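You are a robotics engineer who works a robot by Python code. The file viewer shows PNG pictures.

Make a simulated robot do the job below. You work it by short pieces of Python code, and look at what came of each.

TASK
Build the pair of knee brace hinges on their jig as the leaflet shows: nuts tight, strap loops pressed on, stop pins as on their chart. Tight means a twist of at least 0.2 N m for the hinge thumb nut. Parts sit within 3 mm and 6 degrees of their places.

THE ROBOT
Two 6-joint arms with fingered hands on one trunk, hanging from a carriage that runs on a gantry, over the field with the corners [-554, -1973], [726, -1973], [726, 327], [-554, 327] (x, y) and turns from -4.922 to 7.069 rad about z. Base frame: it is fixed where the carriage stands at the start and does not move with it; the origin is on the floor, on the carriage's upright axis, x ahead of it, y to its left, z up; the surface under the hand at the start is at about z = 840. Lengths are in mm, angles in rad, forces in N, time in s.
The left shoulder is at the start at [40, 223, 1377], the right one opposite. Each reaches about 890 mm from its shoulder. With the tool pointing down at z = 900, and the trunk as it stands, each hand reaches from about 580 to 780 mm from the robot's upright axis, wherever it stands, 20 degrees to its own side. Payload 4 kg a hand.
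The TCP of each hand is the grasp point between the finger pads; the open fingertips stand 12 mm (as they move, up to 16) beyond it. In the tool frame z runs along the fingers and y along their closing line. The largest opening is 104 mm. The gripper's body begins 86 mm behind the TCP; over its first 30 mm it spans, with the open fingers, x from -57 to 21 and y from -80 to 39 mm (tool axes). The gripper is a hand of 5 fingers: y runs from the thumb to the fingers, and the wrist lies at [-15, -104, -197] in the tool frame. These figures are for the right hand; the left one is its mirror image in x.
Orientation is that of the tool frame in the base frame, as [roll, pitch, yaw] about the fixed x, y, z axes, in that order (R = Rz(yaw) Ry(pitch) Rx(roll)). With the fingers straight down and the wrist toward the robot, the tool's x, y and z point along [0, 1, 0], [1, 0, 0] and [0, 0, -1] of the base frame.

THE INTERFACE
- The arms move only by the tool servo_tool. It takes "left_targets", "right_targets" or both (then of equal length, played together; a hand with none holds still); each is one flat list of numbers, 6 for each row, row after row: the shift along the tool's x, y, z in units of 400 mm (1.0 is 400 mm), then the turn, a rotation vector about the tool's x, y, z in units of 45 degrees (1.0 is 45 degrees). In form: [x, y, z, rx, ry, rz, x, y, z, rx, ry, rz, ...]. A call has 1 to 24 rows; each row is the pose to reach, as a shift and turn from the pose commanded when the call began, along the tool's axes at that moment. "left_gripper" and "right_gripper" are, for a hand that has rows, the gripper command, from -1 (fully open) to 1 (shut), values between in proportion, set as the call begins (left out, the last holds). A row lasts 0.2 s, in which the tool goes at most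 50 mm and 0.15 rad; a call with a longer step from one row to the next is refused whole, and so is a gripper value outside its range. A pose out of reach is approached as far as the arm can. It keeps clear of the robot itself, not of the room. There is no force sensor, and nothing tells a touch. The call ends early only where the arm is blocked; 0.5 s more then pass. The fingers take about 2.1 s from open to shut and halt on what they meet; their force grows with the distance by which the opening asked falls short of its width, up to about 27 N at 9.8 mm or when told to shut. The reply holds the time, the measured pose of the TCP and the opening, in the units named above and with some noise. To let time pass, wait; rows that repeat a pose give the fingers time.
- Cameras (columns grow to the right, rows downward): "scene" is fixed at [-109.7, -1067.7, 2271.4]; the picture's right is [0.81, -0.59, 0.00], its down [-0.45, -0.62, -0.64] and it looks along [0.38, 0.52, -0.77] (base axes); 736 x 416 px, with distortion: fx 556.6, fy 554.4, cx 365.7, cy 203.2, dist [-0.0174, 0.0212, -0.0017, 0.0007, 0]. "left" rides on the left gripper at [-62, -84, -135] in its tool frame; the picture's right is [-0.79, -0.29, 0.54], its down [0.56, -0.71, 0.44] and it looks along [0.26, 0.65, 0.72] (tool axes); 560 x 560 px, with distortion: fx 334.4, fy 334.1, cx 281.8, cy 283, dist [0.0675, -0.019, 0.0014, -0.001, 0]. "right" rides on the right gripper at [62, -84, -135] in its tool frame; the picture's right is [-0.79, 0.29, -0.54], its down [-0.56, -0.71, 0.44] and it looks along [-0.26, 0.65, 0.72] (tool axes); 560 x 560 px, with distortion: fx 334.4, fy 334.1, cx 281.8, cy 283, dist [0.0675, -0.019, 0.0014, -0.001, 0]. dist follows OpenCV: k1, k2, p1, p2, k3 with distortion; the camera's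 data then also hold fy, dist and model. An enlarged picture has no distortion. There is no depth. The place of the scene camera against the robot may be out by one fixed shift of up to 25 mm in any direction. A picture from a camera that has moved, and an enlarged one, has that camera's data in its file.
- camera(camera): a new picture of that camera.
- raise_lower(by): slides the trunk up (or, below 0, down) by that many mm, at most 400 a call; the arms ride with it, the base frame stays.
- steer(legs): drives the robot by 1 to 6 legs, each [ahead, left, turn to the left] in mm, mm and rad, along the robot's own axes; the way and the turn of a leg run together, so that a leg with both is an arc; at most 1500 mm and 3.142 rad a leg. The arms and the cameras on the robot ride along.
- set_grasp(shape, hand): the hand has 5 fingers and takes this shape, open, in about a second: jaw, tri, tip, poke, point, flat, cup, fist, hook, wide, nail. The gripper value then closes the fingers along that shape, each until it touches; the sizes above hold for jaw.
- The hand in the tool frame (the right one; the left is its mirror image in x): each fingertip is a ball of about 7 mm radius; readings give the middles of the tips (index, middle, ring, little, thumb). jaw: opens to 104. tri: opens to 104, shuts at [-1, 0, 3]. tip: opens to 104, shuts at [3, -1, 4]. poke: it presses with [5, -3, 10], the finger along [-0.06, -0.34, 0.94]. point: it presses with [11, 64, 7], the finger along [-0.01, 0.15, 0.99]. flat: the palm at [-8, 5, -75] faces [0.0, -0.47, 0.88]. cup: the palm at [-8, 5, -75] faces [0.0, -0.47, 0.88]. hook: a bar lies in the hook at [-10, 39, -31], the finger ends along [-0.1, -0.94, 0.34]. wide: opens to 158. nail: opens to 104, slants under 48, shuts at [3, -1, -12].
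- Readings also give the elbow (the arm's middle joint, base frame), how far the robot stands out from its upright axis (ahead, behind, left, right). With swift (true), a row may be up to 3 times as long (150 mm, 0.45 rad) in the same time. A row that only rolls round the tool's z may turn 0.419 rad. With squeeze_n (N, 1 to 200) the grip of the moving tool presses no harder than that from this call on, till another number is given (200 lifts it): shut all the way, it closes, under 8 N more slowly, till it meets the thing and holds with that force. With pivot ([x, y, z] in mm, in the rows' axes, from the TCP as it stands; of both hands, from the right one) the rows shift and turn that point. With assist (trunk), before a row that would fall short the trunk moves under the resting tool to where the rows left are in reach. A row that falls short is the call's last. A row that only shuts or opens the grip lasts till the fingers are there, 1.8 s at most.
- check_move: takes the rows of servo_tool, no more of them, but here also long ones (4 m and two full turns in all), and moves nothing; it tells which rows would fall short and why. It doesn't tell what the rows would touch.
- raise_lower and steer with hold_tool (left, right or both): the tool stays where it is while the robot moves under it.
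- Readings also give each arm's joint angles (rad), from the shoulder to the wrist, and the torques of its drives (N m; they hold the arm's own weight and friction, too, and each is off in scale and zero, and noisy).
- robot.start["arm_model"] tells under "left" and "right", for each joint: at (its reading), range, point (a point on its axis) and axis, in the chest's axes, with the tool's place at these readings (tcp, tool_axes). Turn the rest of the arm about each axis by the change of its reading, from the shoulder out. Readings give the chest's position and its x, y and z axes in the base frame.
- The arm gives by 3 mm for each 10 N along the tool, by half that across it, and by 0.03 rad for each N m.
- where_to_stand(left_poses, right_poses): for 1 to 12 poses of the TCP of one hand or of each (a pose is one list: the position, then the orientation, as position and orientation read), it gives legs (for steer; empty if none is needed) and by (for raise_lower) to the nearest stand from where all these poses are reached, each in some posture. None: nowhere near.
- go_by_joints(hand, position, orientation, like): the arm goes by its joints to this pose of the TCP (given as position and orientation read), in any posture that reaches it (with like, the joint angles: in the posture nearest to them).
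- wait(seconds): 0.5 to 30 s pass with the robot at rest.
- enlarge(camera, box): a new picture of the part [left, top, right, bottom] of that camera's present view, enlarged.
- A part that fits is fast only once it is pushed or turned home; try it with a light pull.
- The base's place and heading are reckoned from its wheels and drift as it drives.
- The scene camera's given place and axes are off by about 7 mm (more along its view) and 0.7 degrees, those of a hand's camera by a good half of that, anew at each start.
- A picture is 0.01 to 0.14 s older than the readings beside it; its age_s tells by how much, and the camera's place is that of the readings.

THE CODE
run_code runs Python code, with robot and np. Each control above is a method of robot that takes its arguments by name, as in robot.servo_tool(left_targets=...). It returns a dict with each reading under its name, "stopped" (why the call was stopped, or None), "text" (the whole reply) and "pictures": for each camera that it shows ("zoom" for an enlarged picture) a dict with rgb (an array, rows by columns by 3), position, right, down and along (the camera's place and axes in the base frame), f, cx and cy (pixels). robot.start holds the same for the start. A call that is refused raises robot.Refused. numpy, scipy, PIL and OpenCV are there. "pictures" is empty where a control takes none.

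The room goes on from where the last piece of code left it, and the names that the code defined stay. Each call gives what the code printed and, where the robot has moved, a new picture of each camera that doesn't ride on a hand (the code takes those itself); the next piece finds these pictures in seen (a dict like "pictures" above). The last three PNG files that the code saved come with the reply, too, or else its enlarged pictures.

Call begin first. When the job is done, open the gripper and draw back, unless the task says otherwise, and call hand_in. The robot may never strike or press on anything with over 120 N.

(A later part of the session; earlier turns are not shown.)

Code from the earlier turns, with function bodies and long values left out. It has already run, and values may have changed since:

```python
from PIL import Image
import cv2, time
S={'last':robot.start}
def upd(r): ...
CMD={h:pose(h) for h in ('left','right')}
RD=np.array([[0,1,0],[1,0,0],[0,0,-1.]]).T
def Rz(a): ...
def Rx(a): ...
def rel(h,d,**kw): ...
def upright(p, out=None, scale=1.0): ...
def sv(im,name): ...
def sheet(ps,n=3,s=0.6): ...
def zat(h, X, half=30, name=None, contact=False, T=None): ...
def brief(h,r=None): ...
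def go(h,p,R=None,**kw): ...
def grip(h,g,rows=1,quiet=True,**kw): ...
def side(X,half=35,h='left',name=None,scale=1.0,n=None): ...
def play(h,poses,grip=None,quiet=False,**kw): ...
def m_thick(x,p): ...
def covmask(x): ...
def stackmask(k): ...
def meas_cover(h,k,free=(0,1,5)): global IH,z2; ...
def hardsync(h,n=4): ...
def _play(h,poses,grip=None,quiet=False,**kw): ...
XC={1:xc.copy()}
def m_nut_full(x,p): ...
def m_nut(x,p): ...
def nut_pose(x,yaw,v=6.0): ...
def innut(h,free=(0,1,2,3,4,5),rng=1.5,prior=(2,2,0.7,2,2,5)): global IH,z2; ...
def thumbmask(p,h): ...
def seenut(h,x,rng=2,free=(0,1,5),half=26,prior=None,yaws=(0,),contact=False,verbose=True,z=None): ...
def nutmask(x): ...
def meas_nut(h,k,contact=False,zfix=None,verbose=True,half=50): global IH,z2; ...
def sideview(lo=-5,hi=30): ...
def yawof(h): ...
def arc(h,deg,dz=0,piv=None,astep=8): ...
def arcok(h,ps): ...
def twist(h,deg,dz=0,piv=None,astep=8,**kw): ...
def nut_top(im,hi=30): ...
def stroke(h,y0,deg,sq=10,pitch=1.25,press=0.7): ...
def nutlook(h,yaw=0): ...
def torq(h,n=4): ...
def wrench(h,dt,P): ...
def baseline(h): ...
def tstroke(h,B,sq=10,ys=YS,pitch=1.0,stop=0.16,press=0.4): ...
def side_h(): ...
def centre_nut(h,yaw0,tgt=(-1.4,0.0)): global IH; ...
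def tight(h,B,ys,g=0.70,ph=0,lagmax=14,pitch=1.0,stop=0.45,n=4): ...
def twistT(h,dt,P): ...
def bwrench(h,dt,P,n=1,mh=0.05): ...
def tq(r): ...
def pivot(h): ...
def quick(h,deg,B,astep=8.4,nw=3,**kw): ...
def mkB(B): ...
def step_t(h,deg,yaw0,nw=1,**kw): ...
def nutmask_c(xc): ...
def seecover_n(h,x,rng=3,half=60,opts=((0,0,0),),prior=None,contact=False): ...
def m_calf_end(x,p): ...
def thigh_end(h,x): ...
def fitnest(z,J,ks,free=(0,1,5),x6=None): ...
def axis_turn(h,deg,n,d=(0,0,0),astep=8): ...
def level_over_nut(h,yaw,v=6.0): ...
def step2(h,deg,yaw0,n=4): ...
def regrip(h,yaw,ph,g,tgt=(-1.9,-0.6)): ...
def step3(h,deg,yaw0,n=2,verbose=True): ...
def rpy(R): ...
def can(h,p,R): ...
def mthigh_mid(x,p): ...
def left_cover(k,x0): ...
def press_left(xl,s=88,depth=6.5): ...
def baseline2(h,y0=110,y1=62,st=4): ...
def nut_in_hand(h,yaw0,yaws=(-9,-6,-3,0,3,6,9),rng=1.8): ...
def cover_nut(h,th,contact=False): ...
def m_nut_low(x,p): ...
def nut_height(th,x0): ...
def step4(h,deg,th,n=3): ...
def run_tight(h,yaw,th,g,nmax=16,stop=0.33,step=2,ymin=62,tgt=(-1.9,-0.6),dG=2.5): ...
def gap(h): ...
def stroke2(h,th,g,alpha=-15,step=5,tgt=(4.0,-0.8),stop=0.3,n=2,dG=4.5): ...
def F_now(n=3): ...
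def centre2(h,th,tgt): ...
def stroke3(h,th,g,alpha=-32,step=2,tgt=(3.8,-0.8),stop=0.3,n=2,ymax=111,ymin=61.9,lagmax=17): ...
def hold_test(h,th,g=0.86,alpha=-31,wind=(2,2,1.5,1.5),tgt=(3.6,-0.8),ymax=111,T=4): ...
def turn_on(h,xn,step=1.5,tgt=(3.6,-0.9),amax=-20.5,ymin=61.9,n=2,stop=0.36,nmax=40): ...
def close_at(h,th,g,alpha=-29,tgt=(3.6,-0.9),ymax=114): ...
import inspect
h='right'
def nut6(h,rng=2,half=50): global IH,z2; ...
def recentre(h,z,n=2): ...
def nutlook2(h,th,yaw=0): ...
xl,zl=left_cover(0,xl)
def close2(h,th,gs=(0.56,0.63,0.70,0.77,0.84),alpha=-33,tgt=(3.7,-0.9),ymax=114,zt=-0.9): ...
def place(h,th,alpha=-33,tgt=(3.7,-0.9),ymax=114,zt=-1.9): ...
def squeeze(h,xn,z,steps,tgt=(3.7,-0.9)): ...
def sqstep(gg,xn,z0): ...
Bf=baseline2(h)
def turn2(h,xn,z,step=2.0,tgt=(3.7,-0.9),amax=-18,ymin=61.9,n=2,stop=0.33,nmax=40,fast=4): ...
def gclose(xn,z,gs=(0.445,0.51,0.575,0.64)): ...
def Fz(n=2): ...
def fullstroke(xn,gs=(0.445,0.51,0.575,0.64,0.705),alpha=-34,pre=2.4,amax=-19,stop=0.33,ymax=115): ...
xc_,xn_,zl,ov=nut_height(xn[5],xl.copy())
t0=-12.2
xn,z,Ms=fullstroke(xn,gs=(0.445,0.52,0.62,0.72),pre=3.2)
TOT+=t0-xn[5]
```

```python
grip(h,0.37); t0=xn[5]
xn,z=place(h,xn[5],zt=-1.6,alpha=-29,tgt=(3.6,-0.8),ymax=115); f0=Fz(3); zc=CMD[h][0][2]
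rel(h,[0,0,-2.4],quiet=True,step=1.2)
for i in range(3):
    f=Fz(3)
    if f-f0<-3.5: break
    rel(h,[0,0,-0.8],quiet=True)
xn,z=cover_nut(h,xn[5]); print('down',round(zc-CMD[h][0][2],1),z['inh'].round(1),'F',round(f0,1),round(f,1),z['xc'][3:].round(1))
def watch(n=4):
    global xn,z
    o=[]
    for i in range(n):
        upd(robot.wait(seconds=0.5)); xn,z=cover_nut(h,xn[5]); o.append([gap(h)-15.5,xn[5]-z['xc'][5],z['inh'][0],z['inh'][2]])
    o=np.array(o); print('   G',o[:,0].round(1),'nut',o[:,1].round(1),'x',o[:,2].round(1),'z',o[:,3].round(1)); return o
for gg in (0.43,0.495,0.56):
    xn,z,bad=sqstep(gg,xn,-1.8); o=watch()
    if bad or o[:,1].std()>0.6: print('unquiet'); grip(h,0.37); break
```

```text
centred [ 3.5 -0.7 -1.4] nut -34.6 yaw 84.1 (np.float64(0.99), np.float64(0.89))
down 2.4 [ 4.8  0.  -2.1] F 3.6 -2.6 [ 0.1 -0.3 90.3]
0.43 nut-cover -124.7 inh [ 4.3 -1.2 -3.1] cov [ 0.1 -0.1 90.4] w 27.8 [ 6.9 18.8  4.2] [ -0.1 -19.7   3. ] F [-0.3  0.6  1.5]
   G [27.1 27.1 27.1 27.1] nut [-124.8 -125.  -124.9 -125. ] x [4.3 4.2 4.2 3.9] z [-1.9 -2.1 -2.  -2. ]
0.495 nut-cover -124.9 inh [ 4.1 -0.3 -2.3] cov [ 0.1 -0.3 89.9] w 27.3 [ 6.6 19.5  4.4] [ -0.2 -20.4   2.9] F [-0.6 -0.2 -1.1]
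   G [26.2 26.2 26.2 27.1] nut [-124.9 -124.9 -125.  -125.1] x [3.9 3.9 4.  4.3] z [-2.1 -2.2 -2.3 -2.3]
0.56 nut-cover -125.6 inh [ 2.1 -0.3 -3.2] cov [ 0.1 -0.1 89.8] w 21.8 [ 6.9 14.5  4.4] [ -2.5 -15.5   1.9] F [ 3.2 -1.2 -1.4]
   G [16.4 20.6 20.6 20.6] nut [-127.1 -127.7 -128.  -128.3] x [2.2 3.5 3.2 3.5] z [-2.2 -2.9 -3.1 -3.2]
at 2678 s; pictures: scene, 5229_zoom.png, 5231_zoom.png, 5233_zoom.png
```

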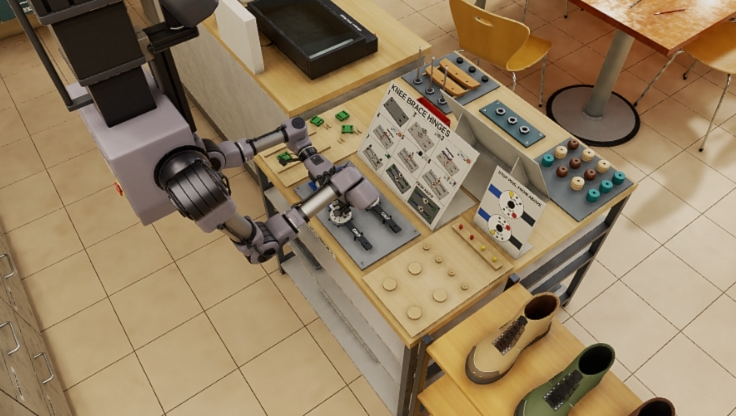

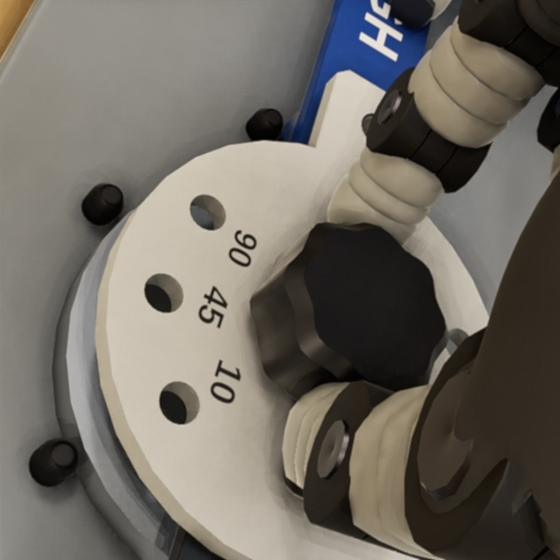

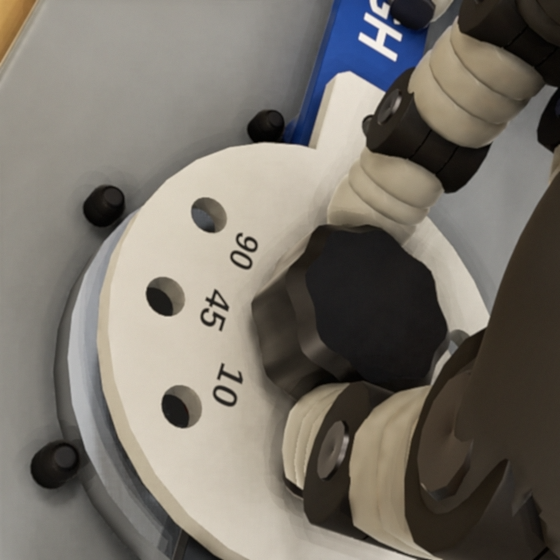

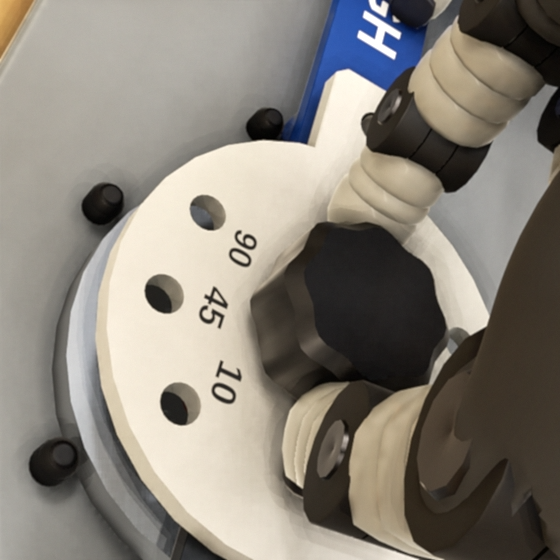

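```python
def wstep(d,n=4):
    global xn,z
    play(h,arc(h,d,0,None,8.4),quiet=True); L=[];G=[]
    for i in range(n): L.append(tq(upd(robot.wait(seconds=0.5)))); G.append(gap(h)-15.5)
    dd=np.mean(L,0)-Bf(yawof(h)); W=bwrench(h,dd,pivot(h),n)[0]; xn,z=cover_nut(h,xn[5])
    al=(xn[5]-yawof(h)+45)%45-45
    print(round(yawof(h),1),'Mz',W[5].round(2),'tau7',dd[6].round(2),'F',W[:3].round(1),'nut-cover',round(xn[5]-z['xc'][5],1),'alpha',round(al,1),'inh',z['inh'].round(1),'cov',z['xc'][3:].round(1),'G',np.round(G,1)); return al,W[5],min(G)
for i in range(8):
    al,m,G=wstep(-2.5)
    if al>-20 or z['inh'][2]>-0.3 or G<12: break
```

```text
81.6 Mz -0.01 tau7 -0.06 F [ 1.4 -0.9  0.3] nut-cover -129.5 alpha -30.5 inh [ 3.2 -0.6 -3. ] cov [ 0.1  0.  90.6] G [20.  21.1 20.8 20.4]
79.1 Mz 0.02 tau7 -0.07 F [ 1.3 -0.9  0.4] nut-cover -131.4 alpha -30.3 inh [ 3.2 -0.5 -3.2] cov [ 0.  -0.2 90.2] G [20.9 20.2 20.6 20.6]
76.6 Mz 0.01 tau7 -0.09 F [ 1.7 -0.7 -0.6] nut-cover -133.6 alpha -29.7 inh [ 3.2 -0.6 -3.1] cov [-0.3  0.1 90.5] G [21.2 20.4 20.4 20.4]
74.1 Mz 0.01 tau7 -0.11 F [ 2.  -0.9 -0.6] nut-cover -135.6 alpha -29.2 inh [ 3.1 -0.7 -3. ] cov [-0.3  0.  90.5] G [21.2 21.1 20.9 20.9]
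71.6 Mz -0.01 tau7 -0.09 F [ 1.7 -0.7 -1. ] nut-cover -138.6 alpha -29.8 inh [ 3.  -0.9 -3.1] cov [ 0.  -0.2 90.4] G [20.2 19.8 19.8 19.8]
69.1 Mz 0.02 tau7 -0.14 F [ 2.3 -1.2 -1.4] nut-cover -141.7 alpha -30.8 inh [ 3.3 -0.6 -3.6] cov [-0.  -0.2 90. ] G [20.1 20.8 20.8 20.1]
66.6 Mz 0.02 tau7 -0.11 F [ 2.  -0.5 -1.2] nut-cover -144.9 alpha -31.5 inh [ 3.3 -0.6 -3.3] cov [ 0.1  0.1 90. ] G [20.4 19.9 20.8 17.6]
64.1 Mz 0.02 tau7 -0.11 F [ 1.9  0.4 -4.5] nut-cover -144.5 alpha -28.7 inh [ 4.3 -0.2 -2. ] cov [-0.2 -0.1 90. ] G [22.6 22.6 22.6 22.6]
at 2711 s; pictures: scene, 5270_zoom.png, 5276_zoom.png, 5282_zoom.png
```

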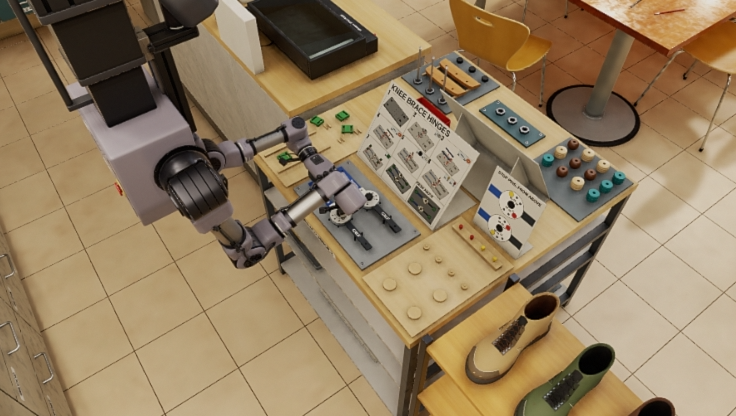

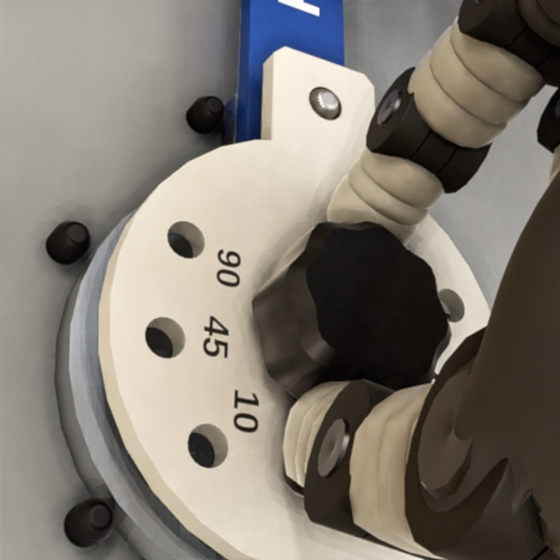

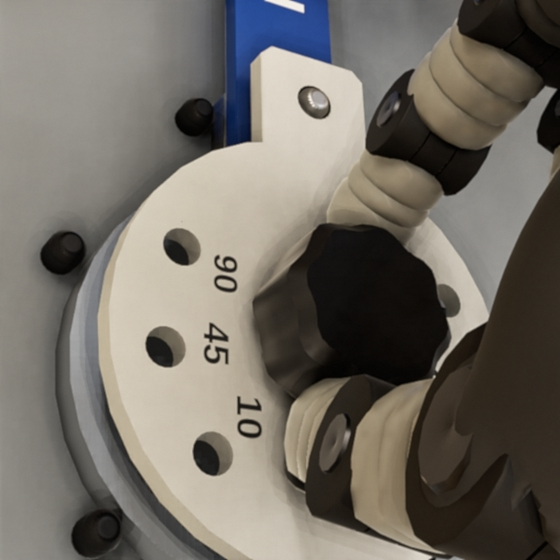

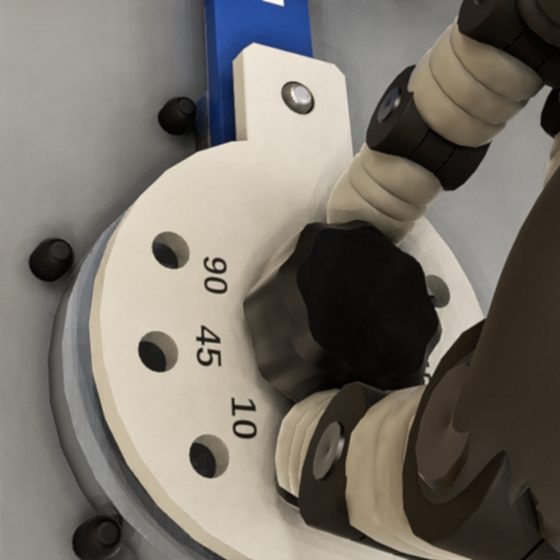

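```python
grip(h,0.37); rel(h,[0,0,zc-CMD[h][0][2]+0.5],quiet=True); upd(robot.wait(seconds=0.5)); xn,z=cover_nut(h,xn[5]); TOT+=t0-xn[5]; t0=xn[5]; print('TOT',TOT,xn[5]-z['xc'][5])
def ready(alpha=-30,pre=2.4,df=-3.5):
    global xn,z,zc
    xn,z=place(h,xn[5],zt=-1.6,alpha=alpha,tgt=(3.6,-0.8),ymax=116); f0=Fz(3); zc=CMD[h][0][2]
    rel(h,[0,0,-pre],quiet=True,step=1.2)
    for i in range(3):
        f=Fz(3)
        if f-f0<df: break
        rel(h,[0,0,-0.8],quiet=True)
    xn,z=cover_nut(h,xn[5]); print('down',round(zc-CMD[h][0][2],1),z['inh'].round(1),'F',round(f0,1),round(f,1),z['xc'][3:].round(1))
def release():
    global xn,z,TOT,t0
    grip(h,0.37,squeeze_n=200); rel(h,[0,0,zc-CMD[h][0][2]+0.5],quiet=True); upd(robot.wait(seconds=0.5)); xn,z=cover_nut(h,xn[5]); TOT+=t0-xn[5]; t0=xn[5]; print('TOT',round(TOT,1),'nut-cover',round(xn[5]-z['xc'][5],1),z['xc'].round(1))
ready()
for gg,sq in [(0.45,8),(0.8,8),(None,10),(None,12),(None,14)]:
    play(h,[CMD[h]],grip=gg,quiet=True,squeeze_n=sq); print(gg,sq,'w',S['last']['right_width'],'G',round(gap(h)-15.5,1)); o=watch(3)
    if o[:,3].max()>-0.3 or o[:,0].min()<13: release(); break
```

```text
TOT 125.70762527552637 -144.2708717630948
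centred [ 3.4 -0.5 -1.5] nut -54.3 yaw 110.7 (np.float64(0.98), np.float64(0.9))
down 3.2 [ 3.7  0.4 -2.1] F 1.7 -5.2 [ 0.1 -0.2 90.2]
0.45 8 w 27.8 G 23.2
   G [28.2 28.2 28.4] nut [-144.2 -144.5 -144.3] x [3.7 4.  4.3] z [-2.4 -2.5 -2.4]
0.8 8 w 17.0 G 20.8
   G [19.7 19.7 19. ] nut [-144.4 -144.4 -144.3] x [1.2 1.2 1. ] z [-2.4 -2.2 -2. ]
None 10 w 16.7 G 19.0
   G [19.5 18.4 18.4] nut [-143.9 -144.1 -144.2] x [1.4 1.6 1.2] z [-2.3 -2.2 -2.2]
None 12 w 15.8 G 18.4
   G [21.1 14.6 17.1] nut [-144.3 -144.3 -144. ] x [1.6 2.  1.3] z [-1.8 -1.9 -1.9]
None 14 w 15.6 G 13.3
   G [14.6 14.4 14.3] nut [-143.9 -143.7 -144. ] x [1.5 1.3 1.8] z [-2.1 -1.6 -2.2]
at 2742 s; pictures: scene, 5338_zoom.png, 5340_zoom.png, 5342_zoom.png
```

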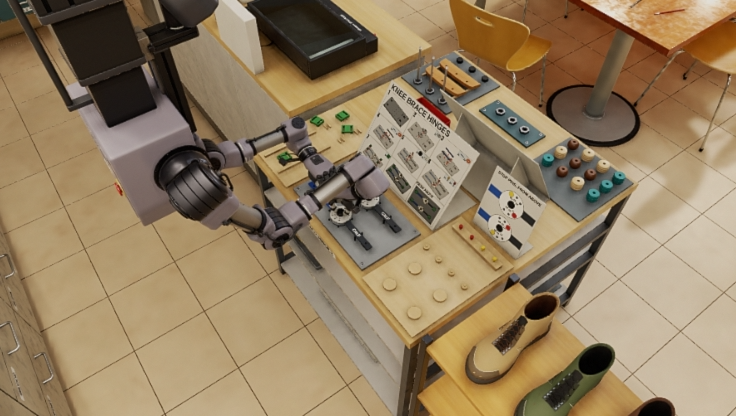

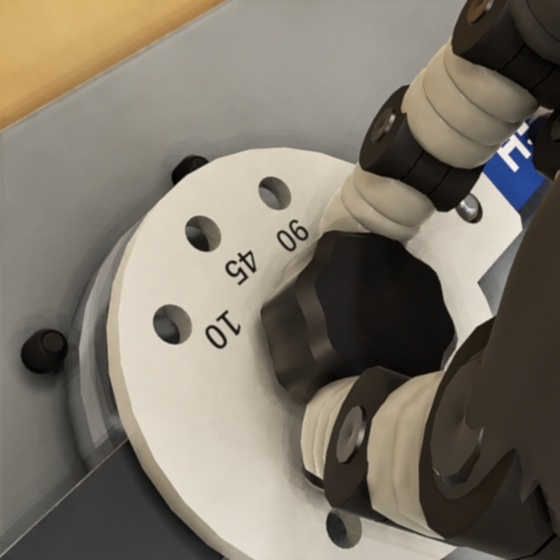

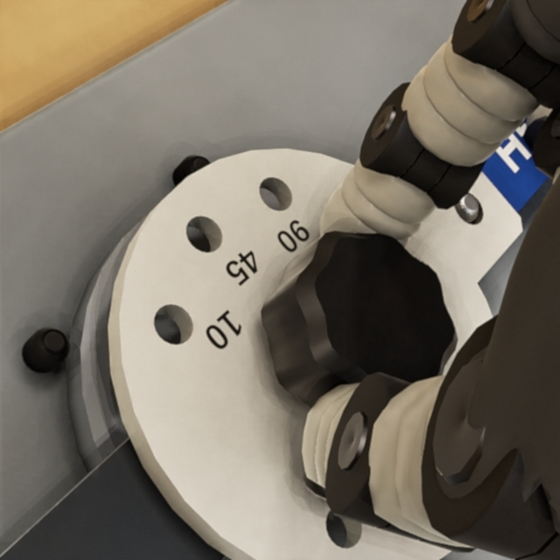

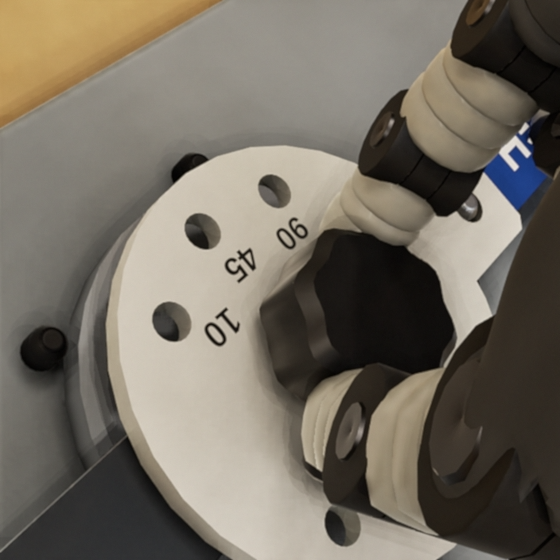

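```python
for i in range(10):
    al,m,G=wstep(-2.5,3)
    if al>-20 or z['inh'][2]>-0.3 or G<11 or np.abs(z['xc'][3:5]).max()>1.2: break
release()
```

```text
108.2 Mz -0.12 tau7 -0.19 F [ 4.9  1.3 -6.2] nut-cover -144.1 alpha -27.4 inh [ 0.4  0.3 -2. ] cov [ 0.   0.2 90. ] G [13.2 17.  17.1]
105.7 Mz -0.1 tau7 -0.22 F [ 5.7  1.5 -5.1] nut-cover -145.1 alpha -25.9 inh [ 0.3  0.4 -2.5] cov [ 0.1 -0.1 90. ] G [18.6 14.  17.5]
103.2 Mz -0.17 tau7 -0.23 F [ 7.2  2.2 -5.6] nut-cover -146.3 alpha -24.7 inh [-0.3  0.4 -2.2] cov [-0.2  0.1 89.9] G [15.3 18.5 17.7]
100.7 Mz -0.01 tau7 -0.25 F [ 5.3 -1.1 -2.3] nut-cover -150.8 alpha -26.5 inh [ 0.2 -0.7 -3.1] cov [-0.1  0.4 90.1] G [14.6 14.8 13.6]
98.2 Mz -0.22 tau7 -0.14 F [ 6.2  1.2 -4.5] nut-cover -152.1 alpha -25.5 inh [ 0.3 -0.1 -2. ] cov [-0.1 -0.1 89.9] G [16.4 18.6 17.6]
95.7 Mz -0.22 tau7 -0.16 F [ 6.8  1.1 -4.7] nut-cover -154.4 alpha -25.4 inh [ 0.   0.7 -1.9] cov [ 0.1  0.  89.8] G [17.3 17.3 15.2]
93.2 Mz -0.1 tau7 -0.17 F [ 5.2 -0.9 -1.8] nut-cover -155.8 alpha -24.6 inh [ 0.2  0.  -2.7] cov [-0.   0.1 89.4] G [16.7 15.6 11.9]
90.7 Mz -0.18 tau7 -0.25 F [ 7.8 -0.5 -4.8] nut-cover -157.0 alpha -23.2 inh [-0.1  0.7 -2.8] cov [-0.2  0.  89.5] G [15.7 13.3 15.8]
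88.2 Mz -0.15 tau7 -0.16 F [ 5.8 -0.9 -2.4] nut-cover -159.9 alpha -23.7 inh [-0.   0.5 -2.1] cov [-0.   0.  89.4] G [14.7 13.8 13.1]
85.7 Mz -0.21 tau7 -0.32 F [10.   0.3 -7.6] nut-cover -161.3 alpha -22.8 inh [-0.1  0.7 -2.5] cov [-0.2 -0.1 89.3] G [13.8 16.6 16.3]
TOT 142.8 nut-cover -161.3 [ 444.7 -122.9  872.9   -0.    -0.1   89.9]
at 2771 s; pictures: scene, 5388_zoom.png, 5393_zoom.png, 5398_zoom.png
```

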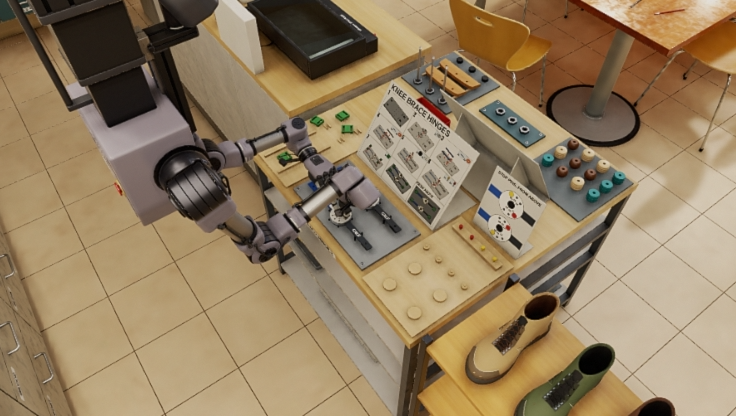

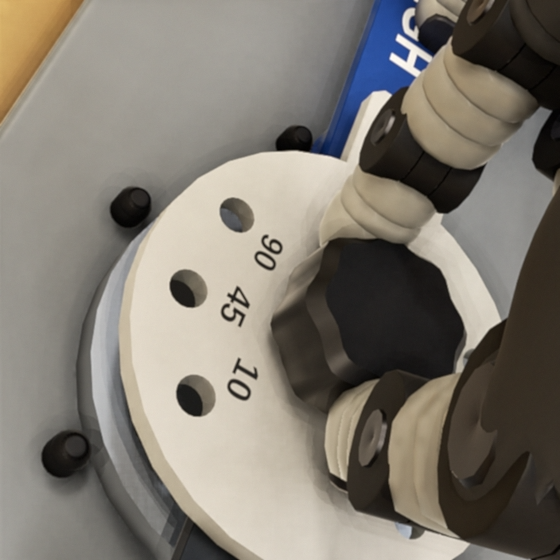

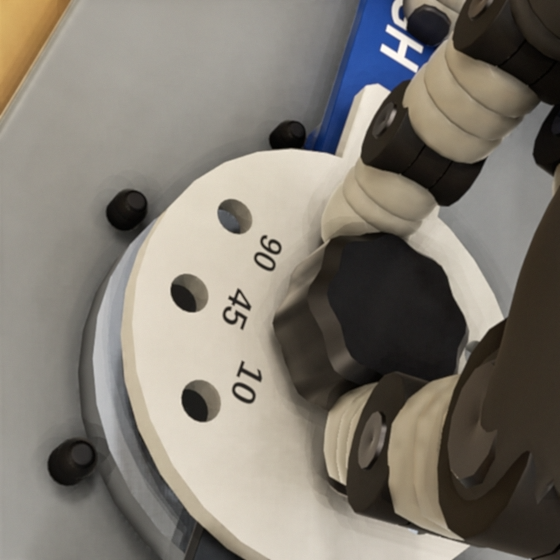

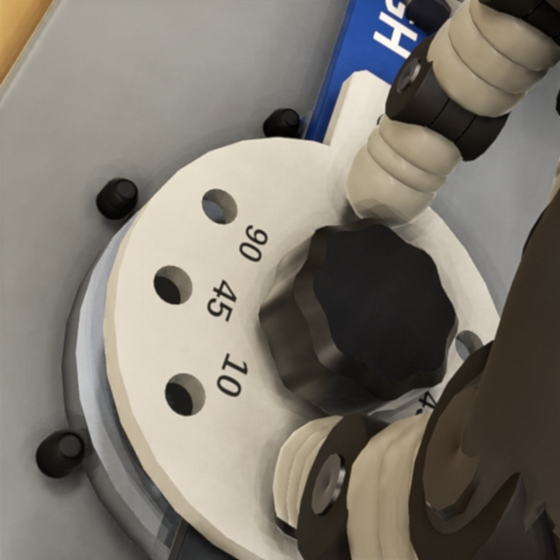

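```python
def cstroke(sq=15,alpha=-30,amax=-19,nmax=18):
    global xn,z
    ready(alpha=alpha); Ms=[]
    try:
        for gg,s in [(0.45,8),(0.8,8),(None,11),(None,sq)]:
            play(h,[CMD[h]],grip=gg,quiet=True,squeeze_n=s); o=watch(2)
            if o[:,3].max()>-0.3 or o[:,0].min()<11: raise RuntimeError('unquiet')
        for i in range(nmax):
            if yawof(h)<64.5: break
            al,m,G=wstep(-2.5,3); Ms.append(m)
            if al>amax or z['inh'][2]>-0.3 or G<10.5 or np.abs(z['xc'][3:5]).max()>1.2 or (len(Ms)>3 and np.mean(Ms[-4:])<-0.3): break
            e=z['inh'][0]-3.0
            if abs(e)>1.0: dd=CMD[h][1]@[0.4*e,0,0]; dd[2]=0; rel(h,dd,quiet=True)
    finally: release()
    print('mean Mz',np.mean(Ms[2:]).round(3)); sv(z['ov'],'a.png')
cstroke()
```

```text
centred [ 3.4 -1.  -1.4] nut -71.5 yaw 93.7 (np.float64(0.99), np.float64(0.91))
down 2.4 [ 4.4 -0.9 -2.1] F 3.7 -0.8 [-0.  -0.  90.1]
   G [21.9 26.1] nut [-162.  -162.1] x [3.5 3.8] z [-3.3 -2.5]
   G [14.1 13.3] nut [-162.7 -162. ] x [2.6 2.6] z [-2.6 -3. ]
   G [13.  12.8] nut [-161.8 -161.9] x [2.6 2.6] z [-2.6 -3. ]
   G [15.9 13.8] nut [-162.2 -162.6] x [2.4 2.6] z [-2.3 -2.4]
91.2 Mz -0.06 tau7 -0.14 F [ 4.4  0.5 -1.7] nut-cover -163.3 alpha -29.8 inh [ 2.  -0.8 -2.6] cov [-0.1  0.  89.7] G [14. 14. 14.]
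88.7 Mz -0.02 tau7 -0.11 F [ 3.2  0.4 -0.7] nut-cover -167.8 alpha -31.6 inh [ 2.8 -1.1 -2. ] cov [ 0.   0.  89.9] G [14.6 14.4 16.6]
86.2 Mz -0.02 tau7 -0.16 F [ 4.1 -0.  -2. ] nut-cover -168.6 alpha -30.4 inh [ 2.1 -1.1 -2.9] cov [-0.2  0.1 89.4] G [13.1 16.1 13.9]
83.7 Mz -0.05 tau7 -0.16 F [ 4.7  0.  -1.8] nut-cover -170.3 alpha -29.5 inh [ 2.  -0.6 -1.8] cov [-0.2 -0.  89.5] G [14.9 14.9 15.5]
81.2 Mz 0.02 tau7 -0.19 F [ 3.8 -0.2 -2.9] nut-cover -175.0 alpha -31.2 inh [ 2.3 -0.5 -2.6] cov [-0.1 -0.  90. ] G [15.5 15.6 12.6]
78.7 Mz -0.03 tau7 -0.09 F [ 3.1  0.2 -0.7] nut-cover -176.6 alpha -30.5 inh [ 2.1 -0.3 -1.9] cov [-0.1 -0.1 89.8] G [15.4 15.4 15.3]
76.2 Mz 0.01 tau7 -0.19 F [ 3.9 -0.6 -2.3] nut-cover -179.6 alpha -31.0 inh [ 2.3 -1.  -2.8] cov [-0.  -0.1 89.8] G [15.6 18.  15.5]
73.7 Mz -0.01 tau7 -0.16 F [ 4.2 -0.4 -1.4] nut-cover -181.5 alpha -30.2 inh [ 2.3 -0.4 -2.5] cov [ 0.1  0.  89.9] G [13.5 16.2 13.3]
71.2 Mz -0.05 tau7 -0.2 F [ 5.8 -0.2 -3.6] nut-cover -183.9 alpha -30.3 inh [ 2.6 -0.6 -2.3] cov [ 0.  -0.2 89.8] G [13.6 13.6 16.5]
68.7 Mz -0.04 tau7 -0.15 F [ 4.6  0.  -2.9] nut-cover -187.0 alpha -30.6 inh [ 2.4 -1.3 -1.7] cov [-0.1 -0.1 90.1] G [17.2 15.8 16.5]
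66.2 Mz -0.03 tau7 -0.24 F [ 6.6 -0.8 -3.9] nut-cover -188.8 alpha -30.1 inh [ 2.4 -0.9 -1.7] cov [-0.   0.  89.9] G [13.9 14.7 15.5]
63.7 Mz 0.03 tau7 -0.17 F [ 4.  -0.7 -1.7] nut-cover -191.6 alpha -30.3 inh [ 2.4 -1.  -2.7] cov [-0.2  0.1 90. ] G [13.4 14.6 12.1]
TOT 174.3 nut-cover -193.2 [ 444.6 -123.3  872.9   -0.1    0.2   90.3]
mean Mz -0.018
at 2864 s; pictures: scene, a.png
```

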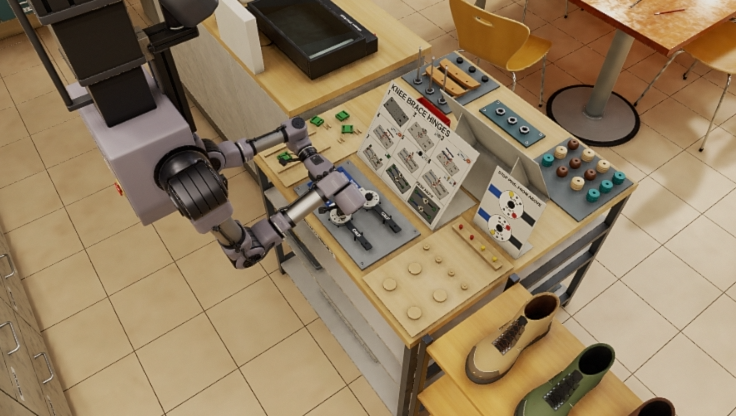

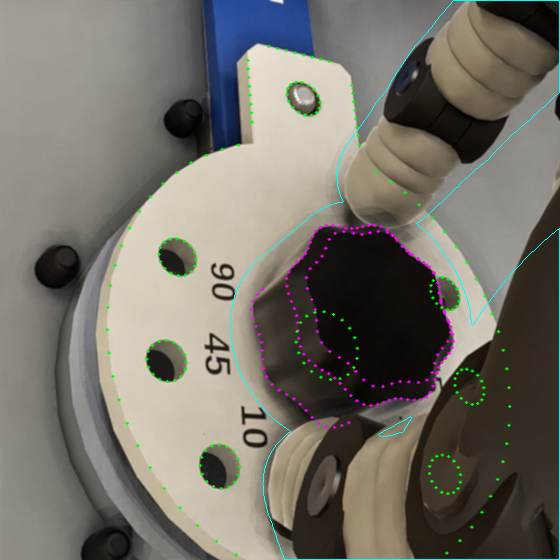

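```python
grip(h,0.1); twist(h,64-yawof(h)); xc_,xn_,zl,ov=nut_height(xn[5],xl.copy())
twist(h,92-yawof(h)); rel(h,[0,0,35],step=10,quiet=True)
upd(robot.set_grasp(shape='tri',hand='right')); grip(h,0.25,squeeze_n=200)
top=z['xc'][:3]+[0,0,14.7]
IH=(np.array([-2.0,-0.9,-1.7]),(RD@Rx(-1)).T); Rg=Rz(92)@RD@Rx(-1)
go(h,top+[0,0,15]-Rg@IH[0],Rg,quiet=True,step=10); go(h,top-Rg@IH[0],Rg,quiet=True,step=5); upd(robot.wait(seconds=0.5))
Bf=baseline2(h); twist(h,90-yawof(h))
xn,z=place(h,xn[5],zt=-1.0,alpha=0,tgt=(-2.0,-0.9),ymax=115)
grip(h,1.0,squeeze_n=9); o=watch(4); sv(z['ov'],'a.png')
```

```text
fit [ 444.86 -122.56  872.47    0.3     0.19   90.31] n 121 good 0.94 med 0.042
fit [ 445.11 -122.52  887.32    0.3     0.19 -103.04   14.79] n 102 good 0.92 med 0.055
top above cover 14.86 bottom ring above cover 0.07
baseline residual [0.092 0.078 0.099 0.091 0.013 0.008 0.012 0.002]
centred [-2.2 -0.8 -1.2] nut -102.9 yaw 77.1 (np.float64(0.99), np.float64(0.87))
   G [5.9 1.1 0.7 2.1] nut [-190.  -171.8 -175.3 -171.8] x [-3.8 -2.9  0.7 -0.7] z [ 3.4  6.6 -0.6 -0.3]
at 2930 s; pictures: scene, a.png
```

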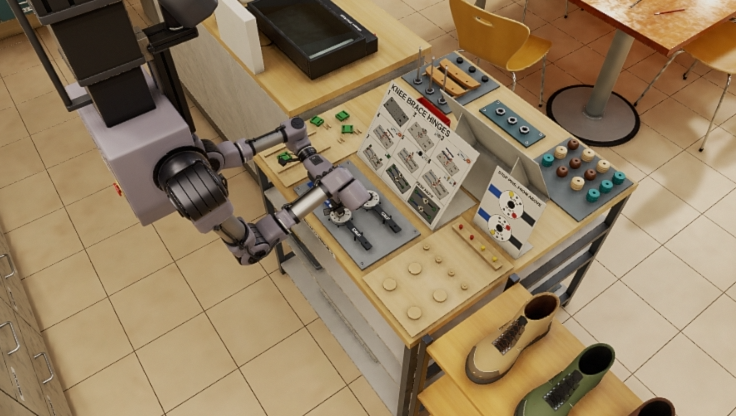

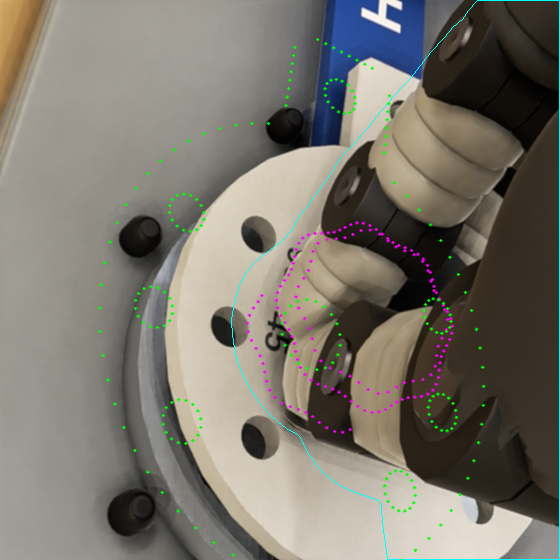

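```python
print(S['last']['right_fingertips'],S['last']['right_width']); brief(h)
a=side(XC[0][:3]+[0,0,8],45,n=560)['up']
grip(h,0.2,squeeze_n=200); upd(robot.wait(seconds=0.5)); brief(h); brief('left')
xn,z=cover_nut(h,-103); print(xn.round(1),z['xc'].round(2),z['inh'].round(1),z['q'])
sv(np.hstack([a,side(XC[0][:3]+[0,0,8],45,n=560)['up'],z['ov']]),'a.png')
```

```text
[[5.7, -2.3, 2.7], [-9.7, 15.4, 5.2], [-26.2, -5.3, -65.7], [-42.8, -6.8, -71.3], [-1.4, -11.1, 3.5]] 3.4
right t 2929.6 cmd [ 442.8 -121.5  886.2] fk-cmd [-6.1  0.7  0.3] [0.2 0.9 0.1] w 3.4  
right t 2936.2 cmd [ 442.8 -121.5  886.2] fk-cmd [ 0.6 -1.3  0.2] [0.1 0.2 0. ] w 40.9  
left t 2936.2 cmd [453.3 -35.5 864.7] fk-cmd [0.6 0.7 3.7] [-0.2  0.  -0. ] w 0.0  
[ 445.1 -121.8  887.4   -0.    -0.1  -92. ] [ 444.18 -121.82  873.42   -0.     -0.09   90.49] [-1.3  0.1 -1.2] (np.float64(0.99), np.float64(0.88))
at 2936 s; pictures: scene, a.png
```

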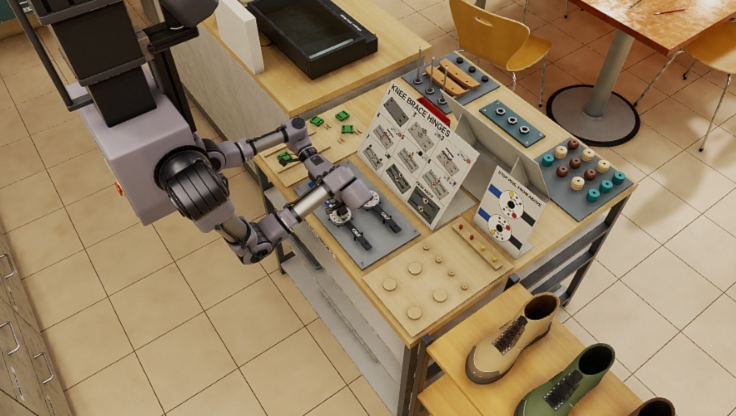

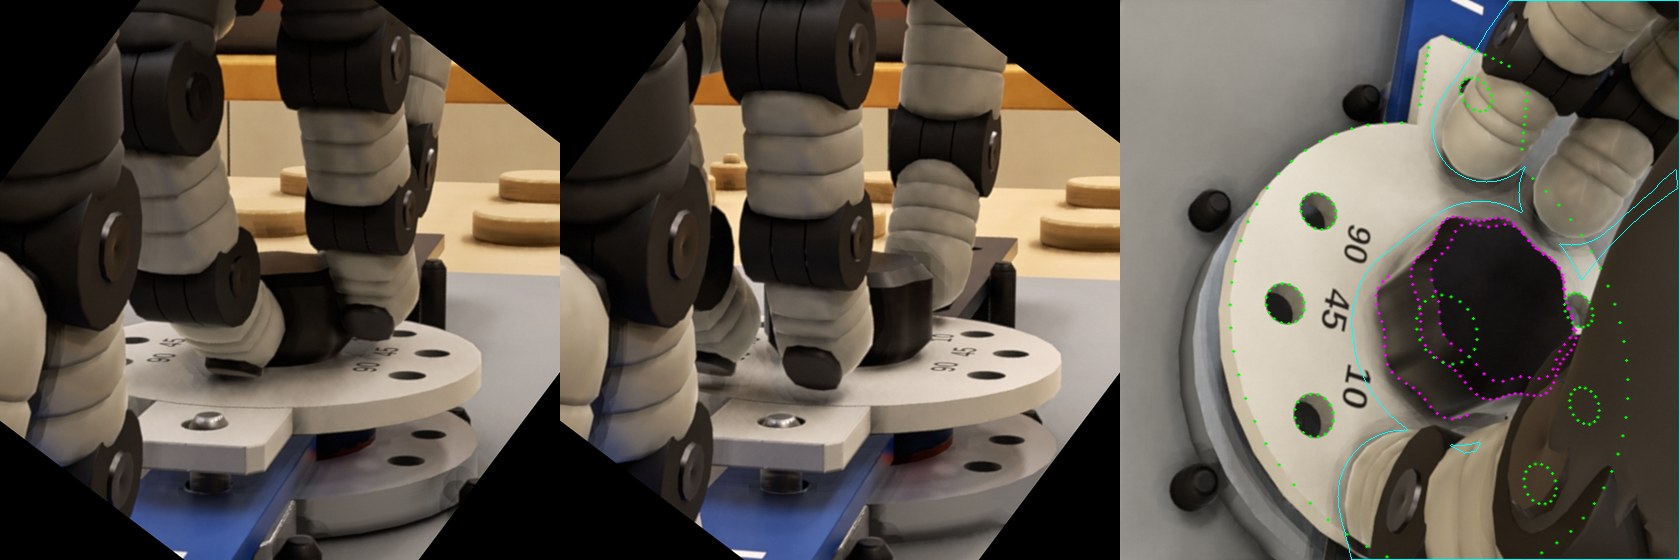

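```python
t0=-103.0; TOT+=t0-xn[5]; t0=xn[5]; top=z['xc'][:3]+[0,0,14.7]
twist(h,92-yawof(h)); rel(h,[0,0,35],step=10,quiet=True)
upd(robot.set_grasp(shape='tip',hand='right')); grip(h,0.3,squeeze_n=200)
IH=(np.array([3.8,-0.8,-1.3]),(RD@Rx(-1.5)).T); Rg=Rz(92)@RD@Rx(-2.2)
go(h,top+[0,0,15]-Rg@IH[0],Rg,quiet=True,step=10); go(h,top-Rg@IH[0],Rg,quiet=True,step=5); upd(robot.wait(seconds=0.5))
Bf=baseline2(h); twist(h,90-yawof(h)); grip(h,0.37)
ready(alpha=-28,pre=2.0,df=-2.5)
for gg in (0.68,0.86):
    play(h,[CMD[h]],grip=gg,quiet=True,squeeze_n=200); print(gg,'w',S['last']['right_width'],'G',round(gap(h)-15.5,1)); o=watch(4)
    if o[:,3].max()>0.3 or o[:,0].min()<9: release(); break
sv(z['ov'],'a.png')
```

```text
baseline residual [0.075 0.112 0.062 0.068 0.016 0.01  0.009 0.002]
centred [ 4.  -1.  -1.5] nut -89.9 yaw 116.0 (np.float64(0.99), np.float64(0.93))
down 2.0 [ 3.9 -0.5 -2.1] F 0.0 -2.6 [ 0.1 -0.2 92.2]
0.68 w 20.7 G 19.2
   G [14.4 18.1 21.3 19.8] nut [-183.9 -186.6 -186.3 -186.3] x [1.3 2.  2.  2.1] z [-2.2 -2.  -1.4 -1.8]
0.86 w 11.5 G 16.1
   G [13.7 20.  13.  20.2] nut [-185.7 -185.4 -185.2 -184.9] x [1.8 1.6 1.9 1.5] z [-1.5 -1.2 -1.6 -1.4]
at 3007 s; pictures: scene, a.png
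```

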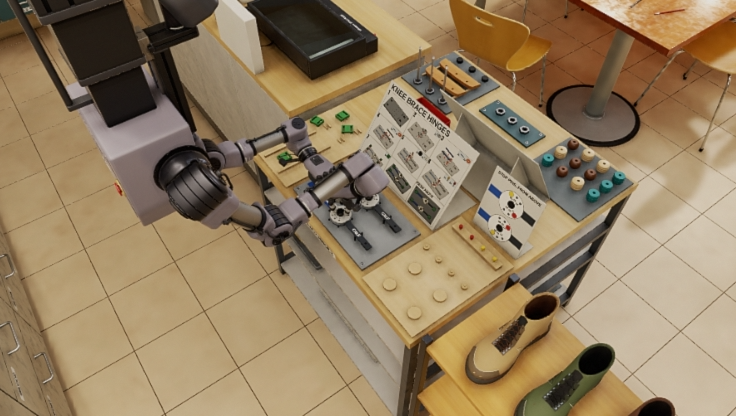

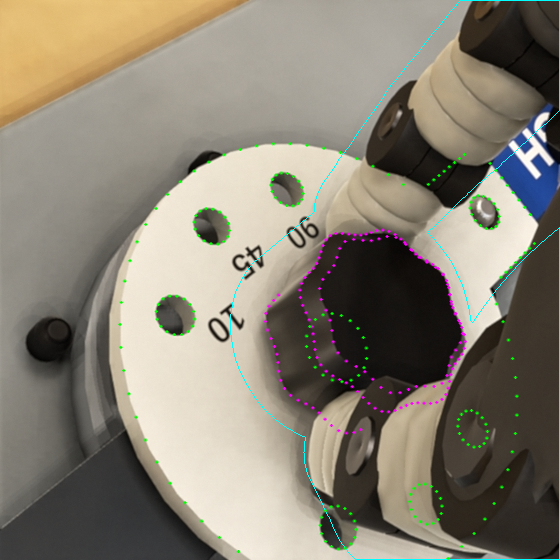

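```python
try:
    for i in range(14):
        al,m,G=wstep(-3,3)
        if al>-20 or z['inh'][2]>0.3 or G<9 or np.abs(z['xc'][3:5]).max()>1.2: break
finally: release()
sv(z['ov'],'a.png')
```

```text
113.0 Mz -0.05 tau7 -0.17 F [ 3.5  1.6 -5.3] nut-cover -184.9 alpha -26.0 inh [ 0.6 -0.8 -1.4] cov [ 0.4 -0.2 91.9] G [11.4 19.4 19.1]
110.0 Mz 0.01 tau7 -0.18 F [ 2.8  1.  -5.4] nut-cover -191.5 alpha -29.6 inh [ 1.3 -0.8 -1.3] cov [-0.   0.2 91.9] G [13.3 13.3 13.3]
107.0 Mz -0.07 tau7 -0.2 F [ 4.5  1.8 -6. ] nut-cover -194.4 alpha -29.4 inh [ 0.5 -0.2 -1.4] cov [ 0.   0.4 92. ] G [16.7 12.8 18.2]
104.0 Mz -0.04 tau7 -0.16 F [ 3.   2.4 -7. ] nut-cover -198.8 alpha -30.8 inh [ 1.6 -0.8 -1.8] cov [ 0.1  0.2 92.1] G [16.5 15.1 17. ]
101.0 Mz -0.01 tau7 -0.14 F [ 2.3  1.8 -5.6] nut-cover -202.5 alpha -31.4 inh [ 1.9 -0.2 -1.3] cov [-0.  -0.  92.1] G [14.4 17.4 14. ]
98.0 Mz 0.0 tau7 -0.19 F [ 3.4  1.4 -6.4] nut-cover -205.2 alpha -30.8 inh [ 2.2 -1.8 -2.2] cov [-0.  -0.1 92.4] G [15.6 13.7 15.1]
95.0 Mz -0.04 tau7 -0.21 F [ 4.6  1.3 -6.4] nut-cover -206.8 alpha -29.4 inh [ 1.4 -1.7 -2.2] cov [-0.1  0.1 92.4] G [11.9 15.4 14.8]
92.0 Mz -0.05 tau7 -0.25 F [ 6.2  0.7 -5.5] nut-cover -207.8 alpha -27.3 inh [ 1.  -1.4 -2.1] cov [ 0.   0.3 92.5] G [13.4 13.4 14.2]
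89.0 Mz -0.06 tau7 -0.25 F [ 6.5  0.4 -6.2] nut-cover -206.8 alpha -23.4 inh [ 0.6 -1.4 -2. ] cov [-0.3  0.  92.4] G [14.6 14.6 15.5]
86.0 Mz -0.14 tau7 -0.33 F [ 9.8  0.2 -7.1] nut-cover -206.5 alpha -20.6 inh [ 0.5 -1.1 -2.3] cov [-0.1 -0.1 91.9] G [17.2 13.2 15.1]
83.0 Mz -0.24 tau7 -0.26 F [10.7  1.5 -8.2] nut-cover -215.2 alpha -24.9 inh [-1.3  0.4  2.9] cov [-2.1 -5.4 93.3] G [14.4 12.  13.2]
TOT 183.0 nut-cover -204.1 [ 445.3 -122.5  874.4    0.1   -0.1   92.5]
at 3056 s; pictures: scene, a.png
```

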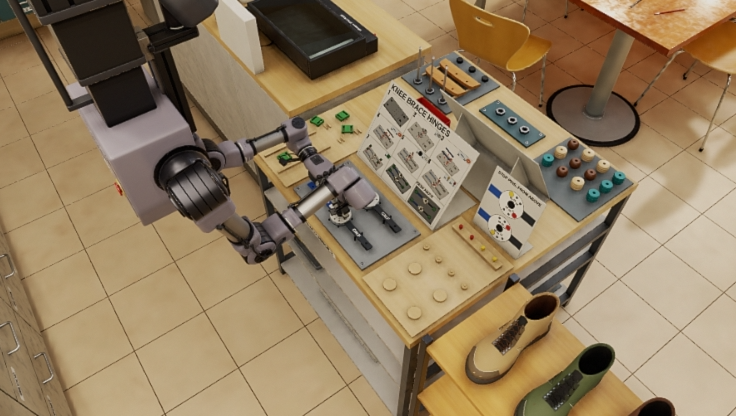

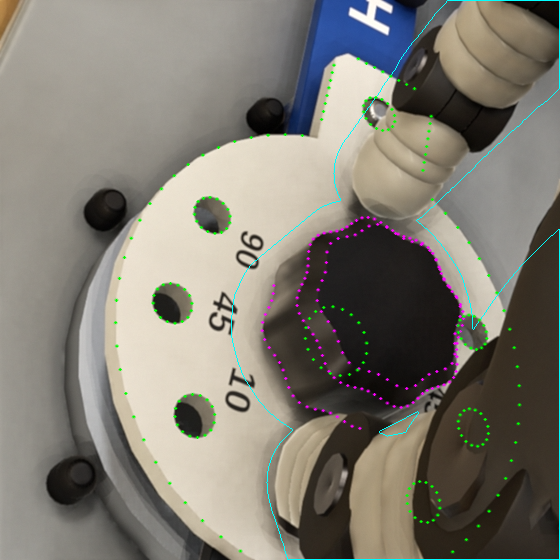

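```python
import os,glob
fs=sorted(glob.glob('*_zoom.png')+glob.glob('/tmp/*_zoom.png')+glob.glob('**/*_zoom.png',recursive=True)); print(len(fs),fs[-3:],os.getcwd())
r=robot.enlarge(camera='left',box=[200,200,300,300]); print({k_:(v if k_!='rgb' else None) for k_,v in r['pictures']['zoom'].items()}); print(r['text'][-300:])
grip(h,0.1); twist(h,64-yawof(h))
zl=zat('left',XC[0][:3]+[0,15,-2],36,contact=True)
sv(upright(zl,out=1000,scale=1.7),'a.png'); brief('left')
```

```text
1198 ['pics/992_zoom.png', 'pics/996_zoom.png', 'pics/999_zoom.png'] /workdir/runs/start0
{'position': array([391.3, 113.8, 926.9]), 'right': array([-0.79 , -0.097, -0.605]), 'down': array([ 0.557,  0.298, -0.776]), 'along': array([ 0.256, -0.95 , -0.181]), 'f': 1876.2, 'cx': 457.1, 'cy': 464.4, 'age_s': 0.019, 'rgb': None}
5.61 times; it has an f, cx and cy of its own
left t 3059.6 cmd [453.3 -35.5 864.7] fk-cmd [1.  0.4 4.7] [-0.3  0.   0. ] w 0.0
at 3060 s; pictures: scene, a.png
```

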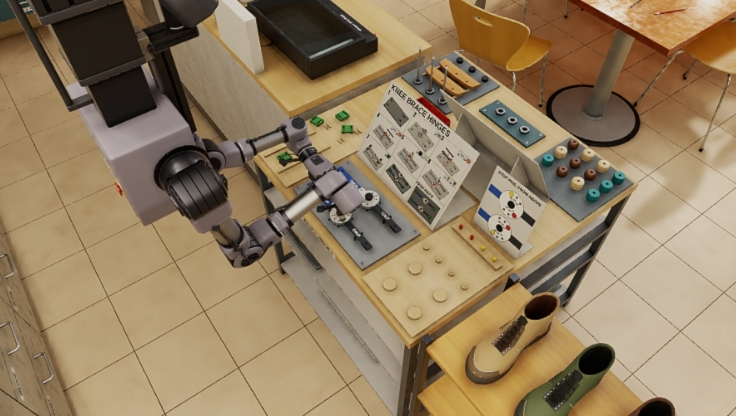

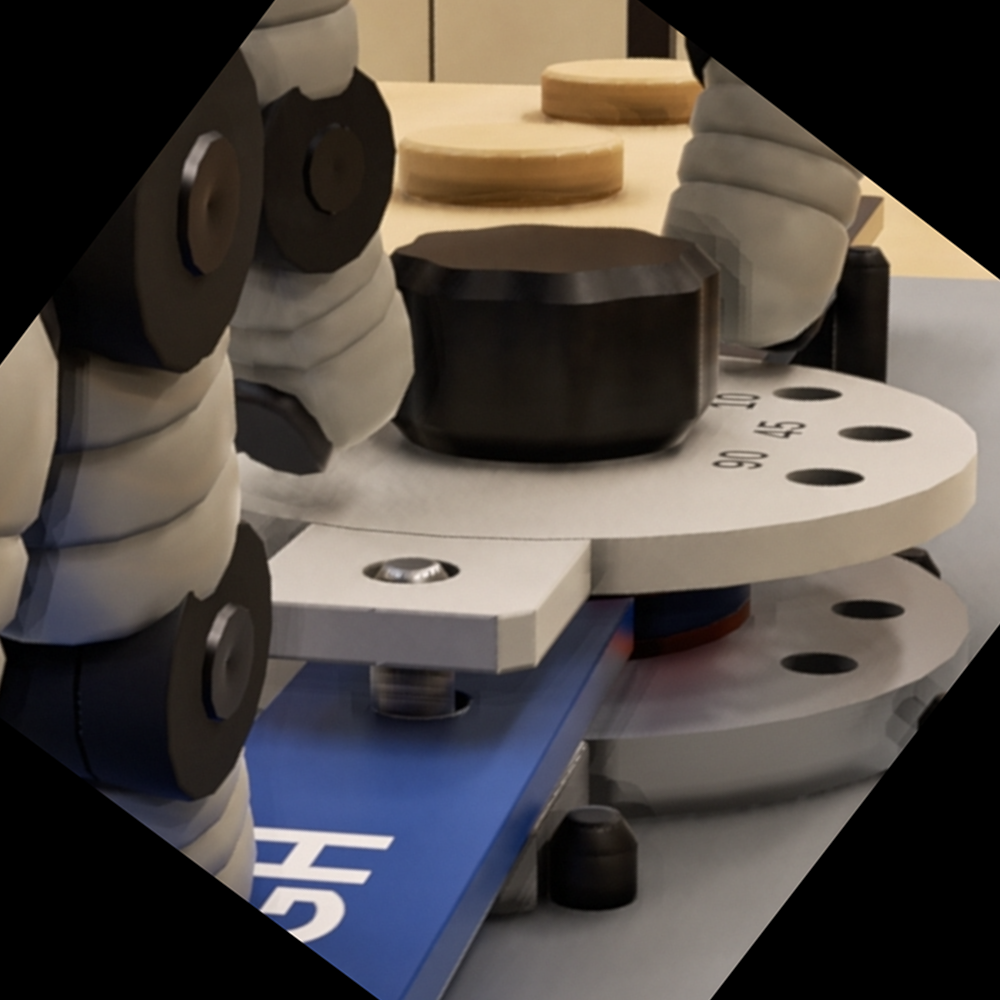

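```python
ns=sorted(int(os.path.basename(f).split('_')[0]) for f in set(glob.glob('pics/*_zoom.png')))
sel=[n for n in ns if 3980<n<4260]; print(sel)
pick=sel[::max(1,len(sel)//12)][-12:]
ims=[]
for n in pick:
    im=np.array(Image.open(f'pics/{n}_zoom.png').convert('RGB')); im=cv2.resize(im,(560,560)); cv2.putText(im,str(n),(5,25),0,0.9,(255,0,0),2); ims.append(im)
sv(sheet(ims,4,0.75),'a.png')
```

```text
[3983, 3986, 3989, 3994, 3995, 3998, 3999, 4002, 4003, 4005, 4006, 4007, 4008, 4009, 4012, 4013, 4014, 4019, 4020, 4021, 4024, 4025, 4026, 4028, 4029, 4030, 4032, 4033, 4034, 4036, 4037, 4038, 4041, 4042, 4046, 4047, 4048, 4052, 4053, 4054, 4059, 4060, 4064, 4065, 4072, 4073, 4074, 4082, 4083, 4084, 4104, 4105, 4106, 4111, 4112, 4113, 4133, 4134, 4135, 4155, 4156, 4157, 4177, 4178, 4179, 4199, 4200, 4201, 4222, 4223, 4224, 4229, 4232, 4235, 4241, 4243, 4245, 4247, 4249, 4251, 4253, 4255]
at 3060 s; pictures: a.png
```

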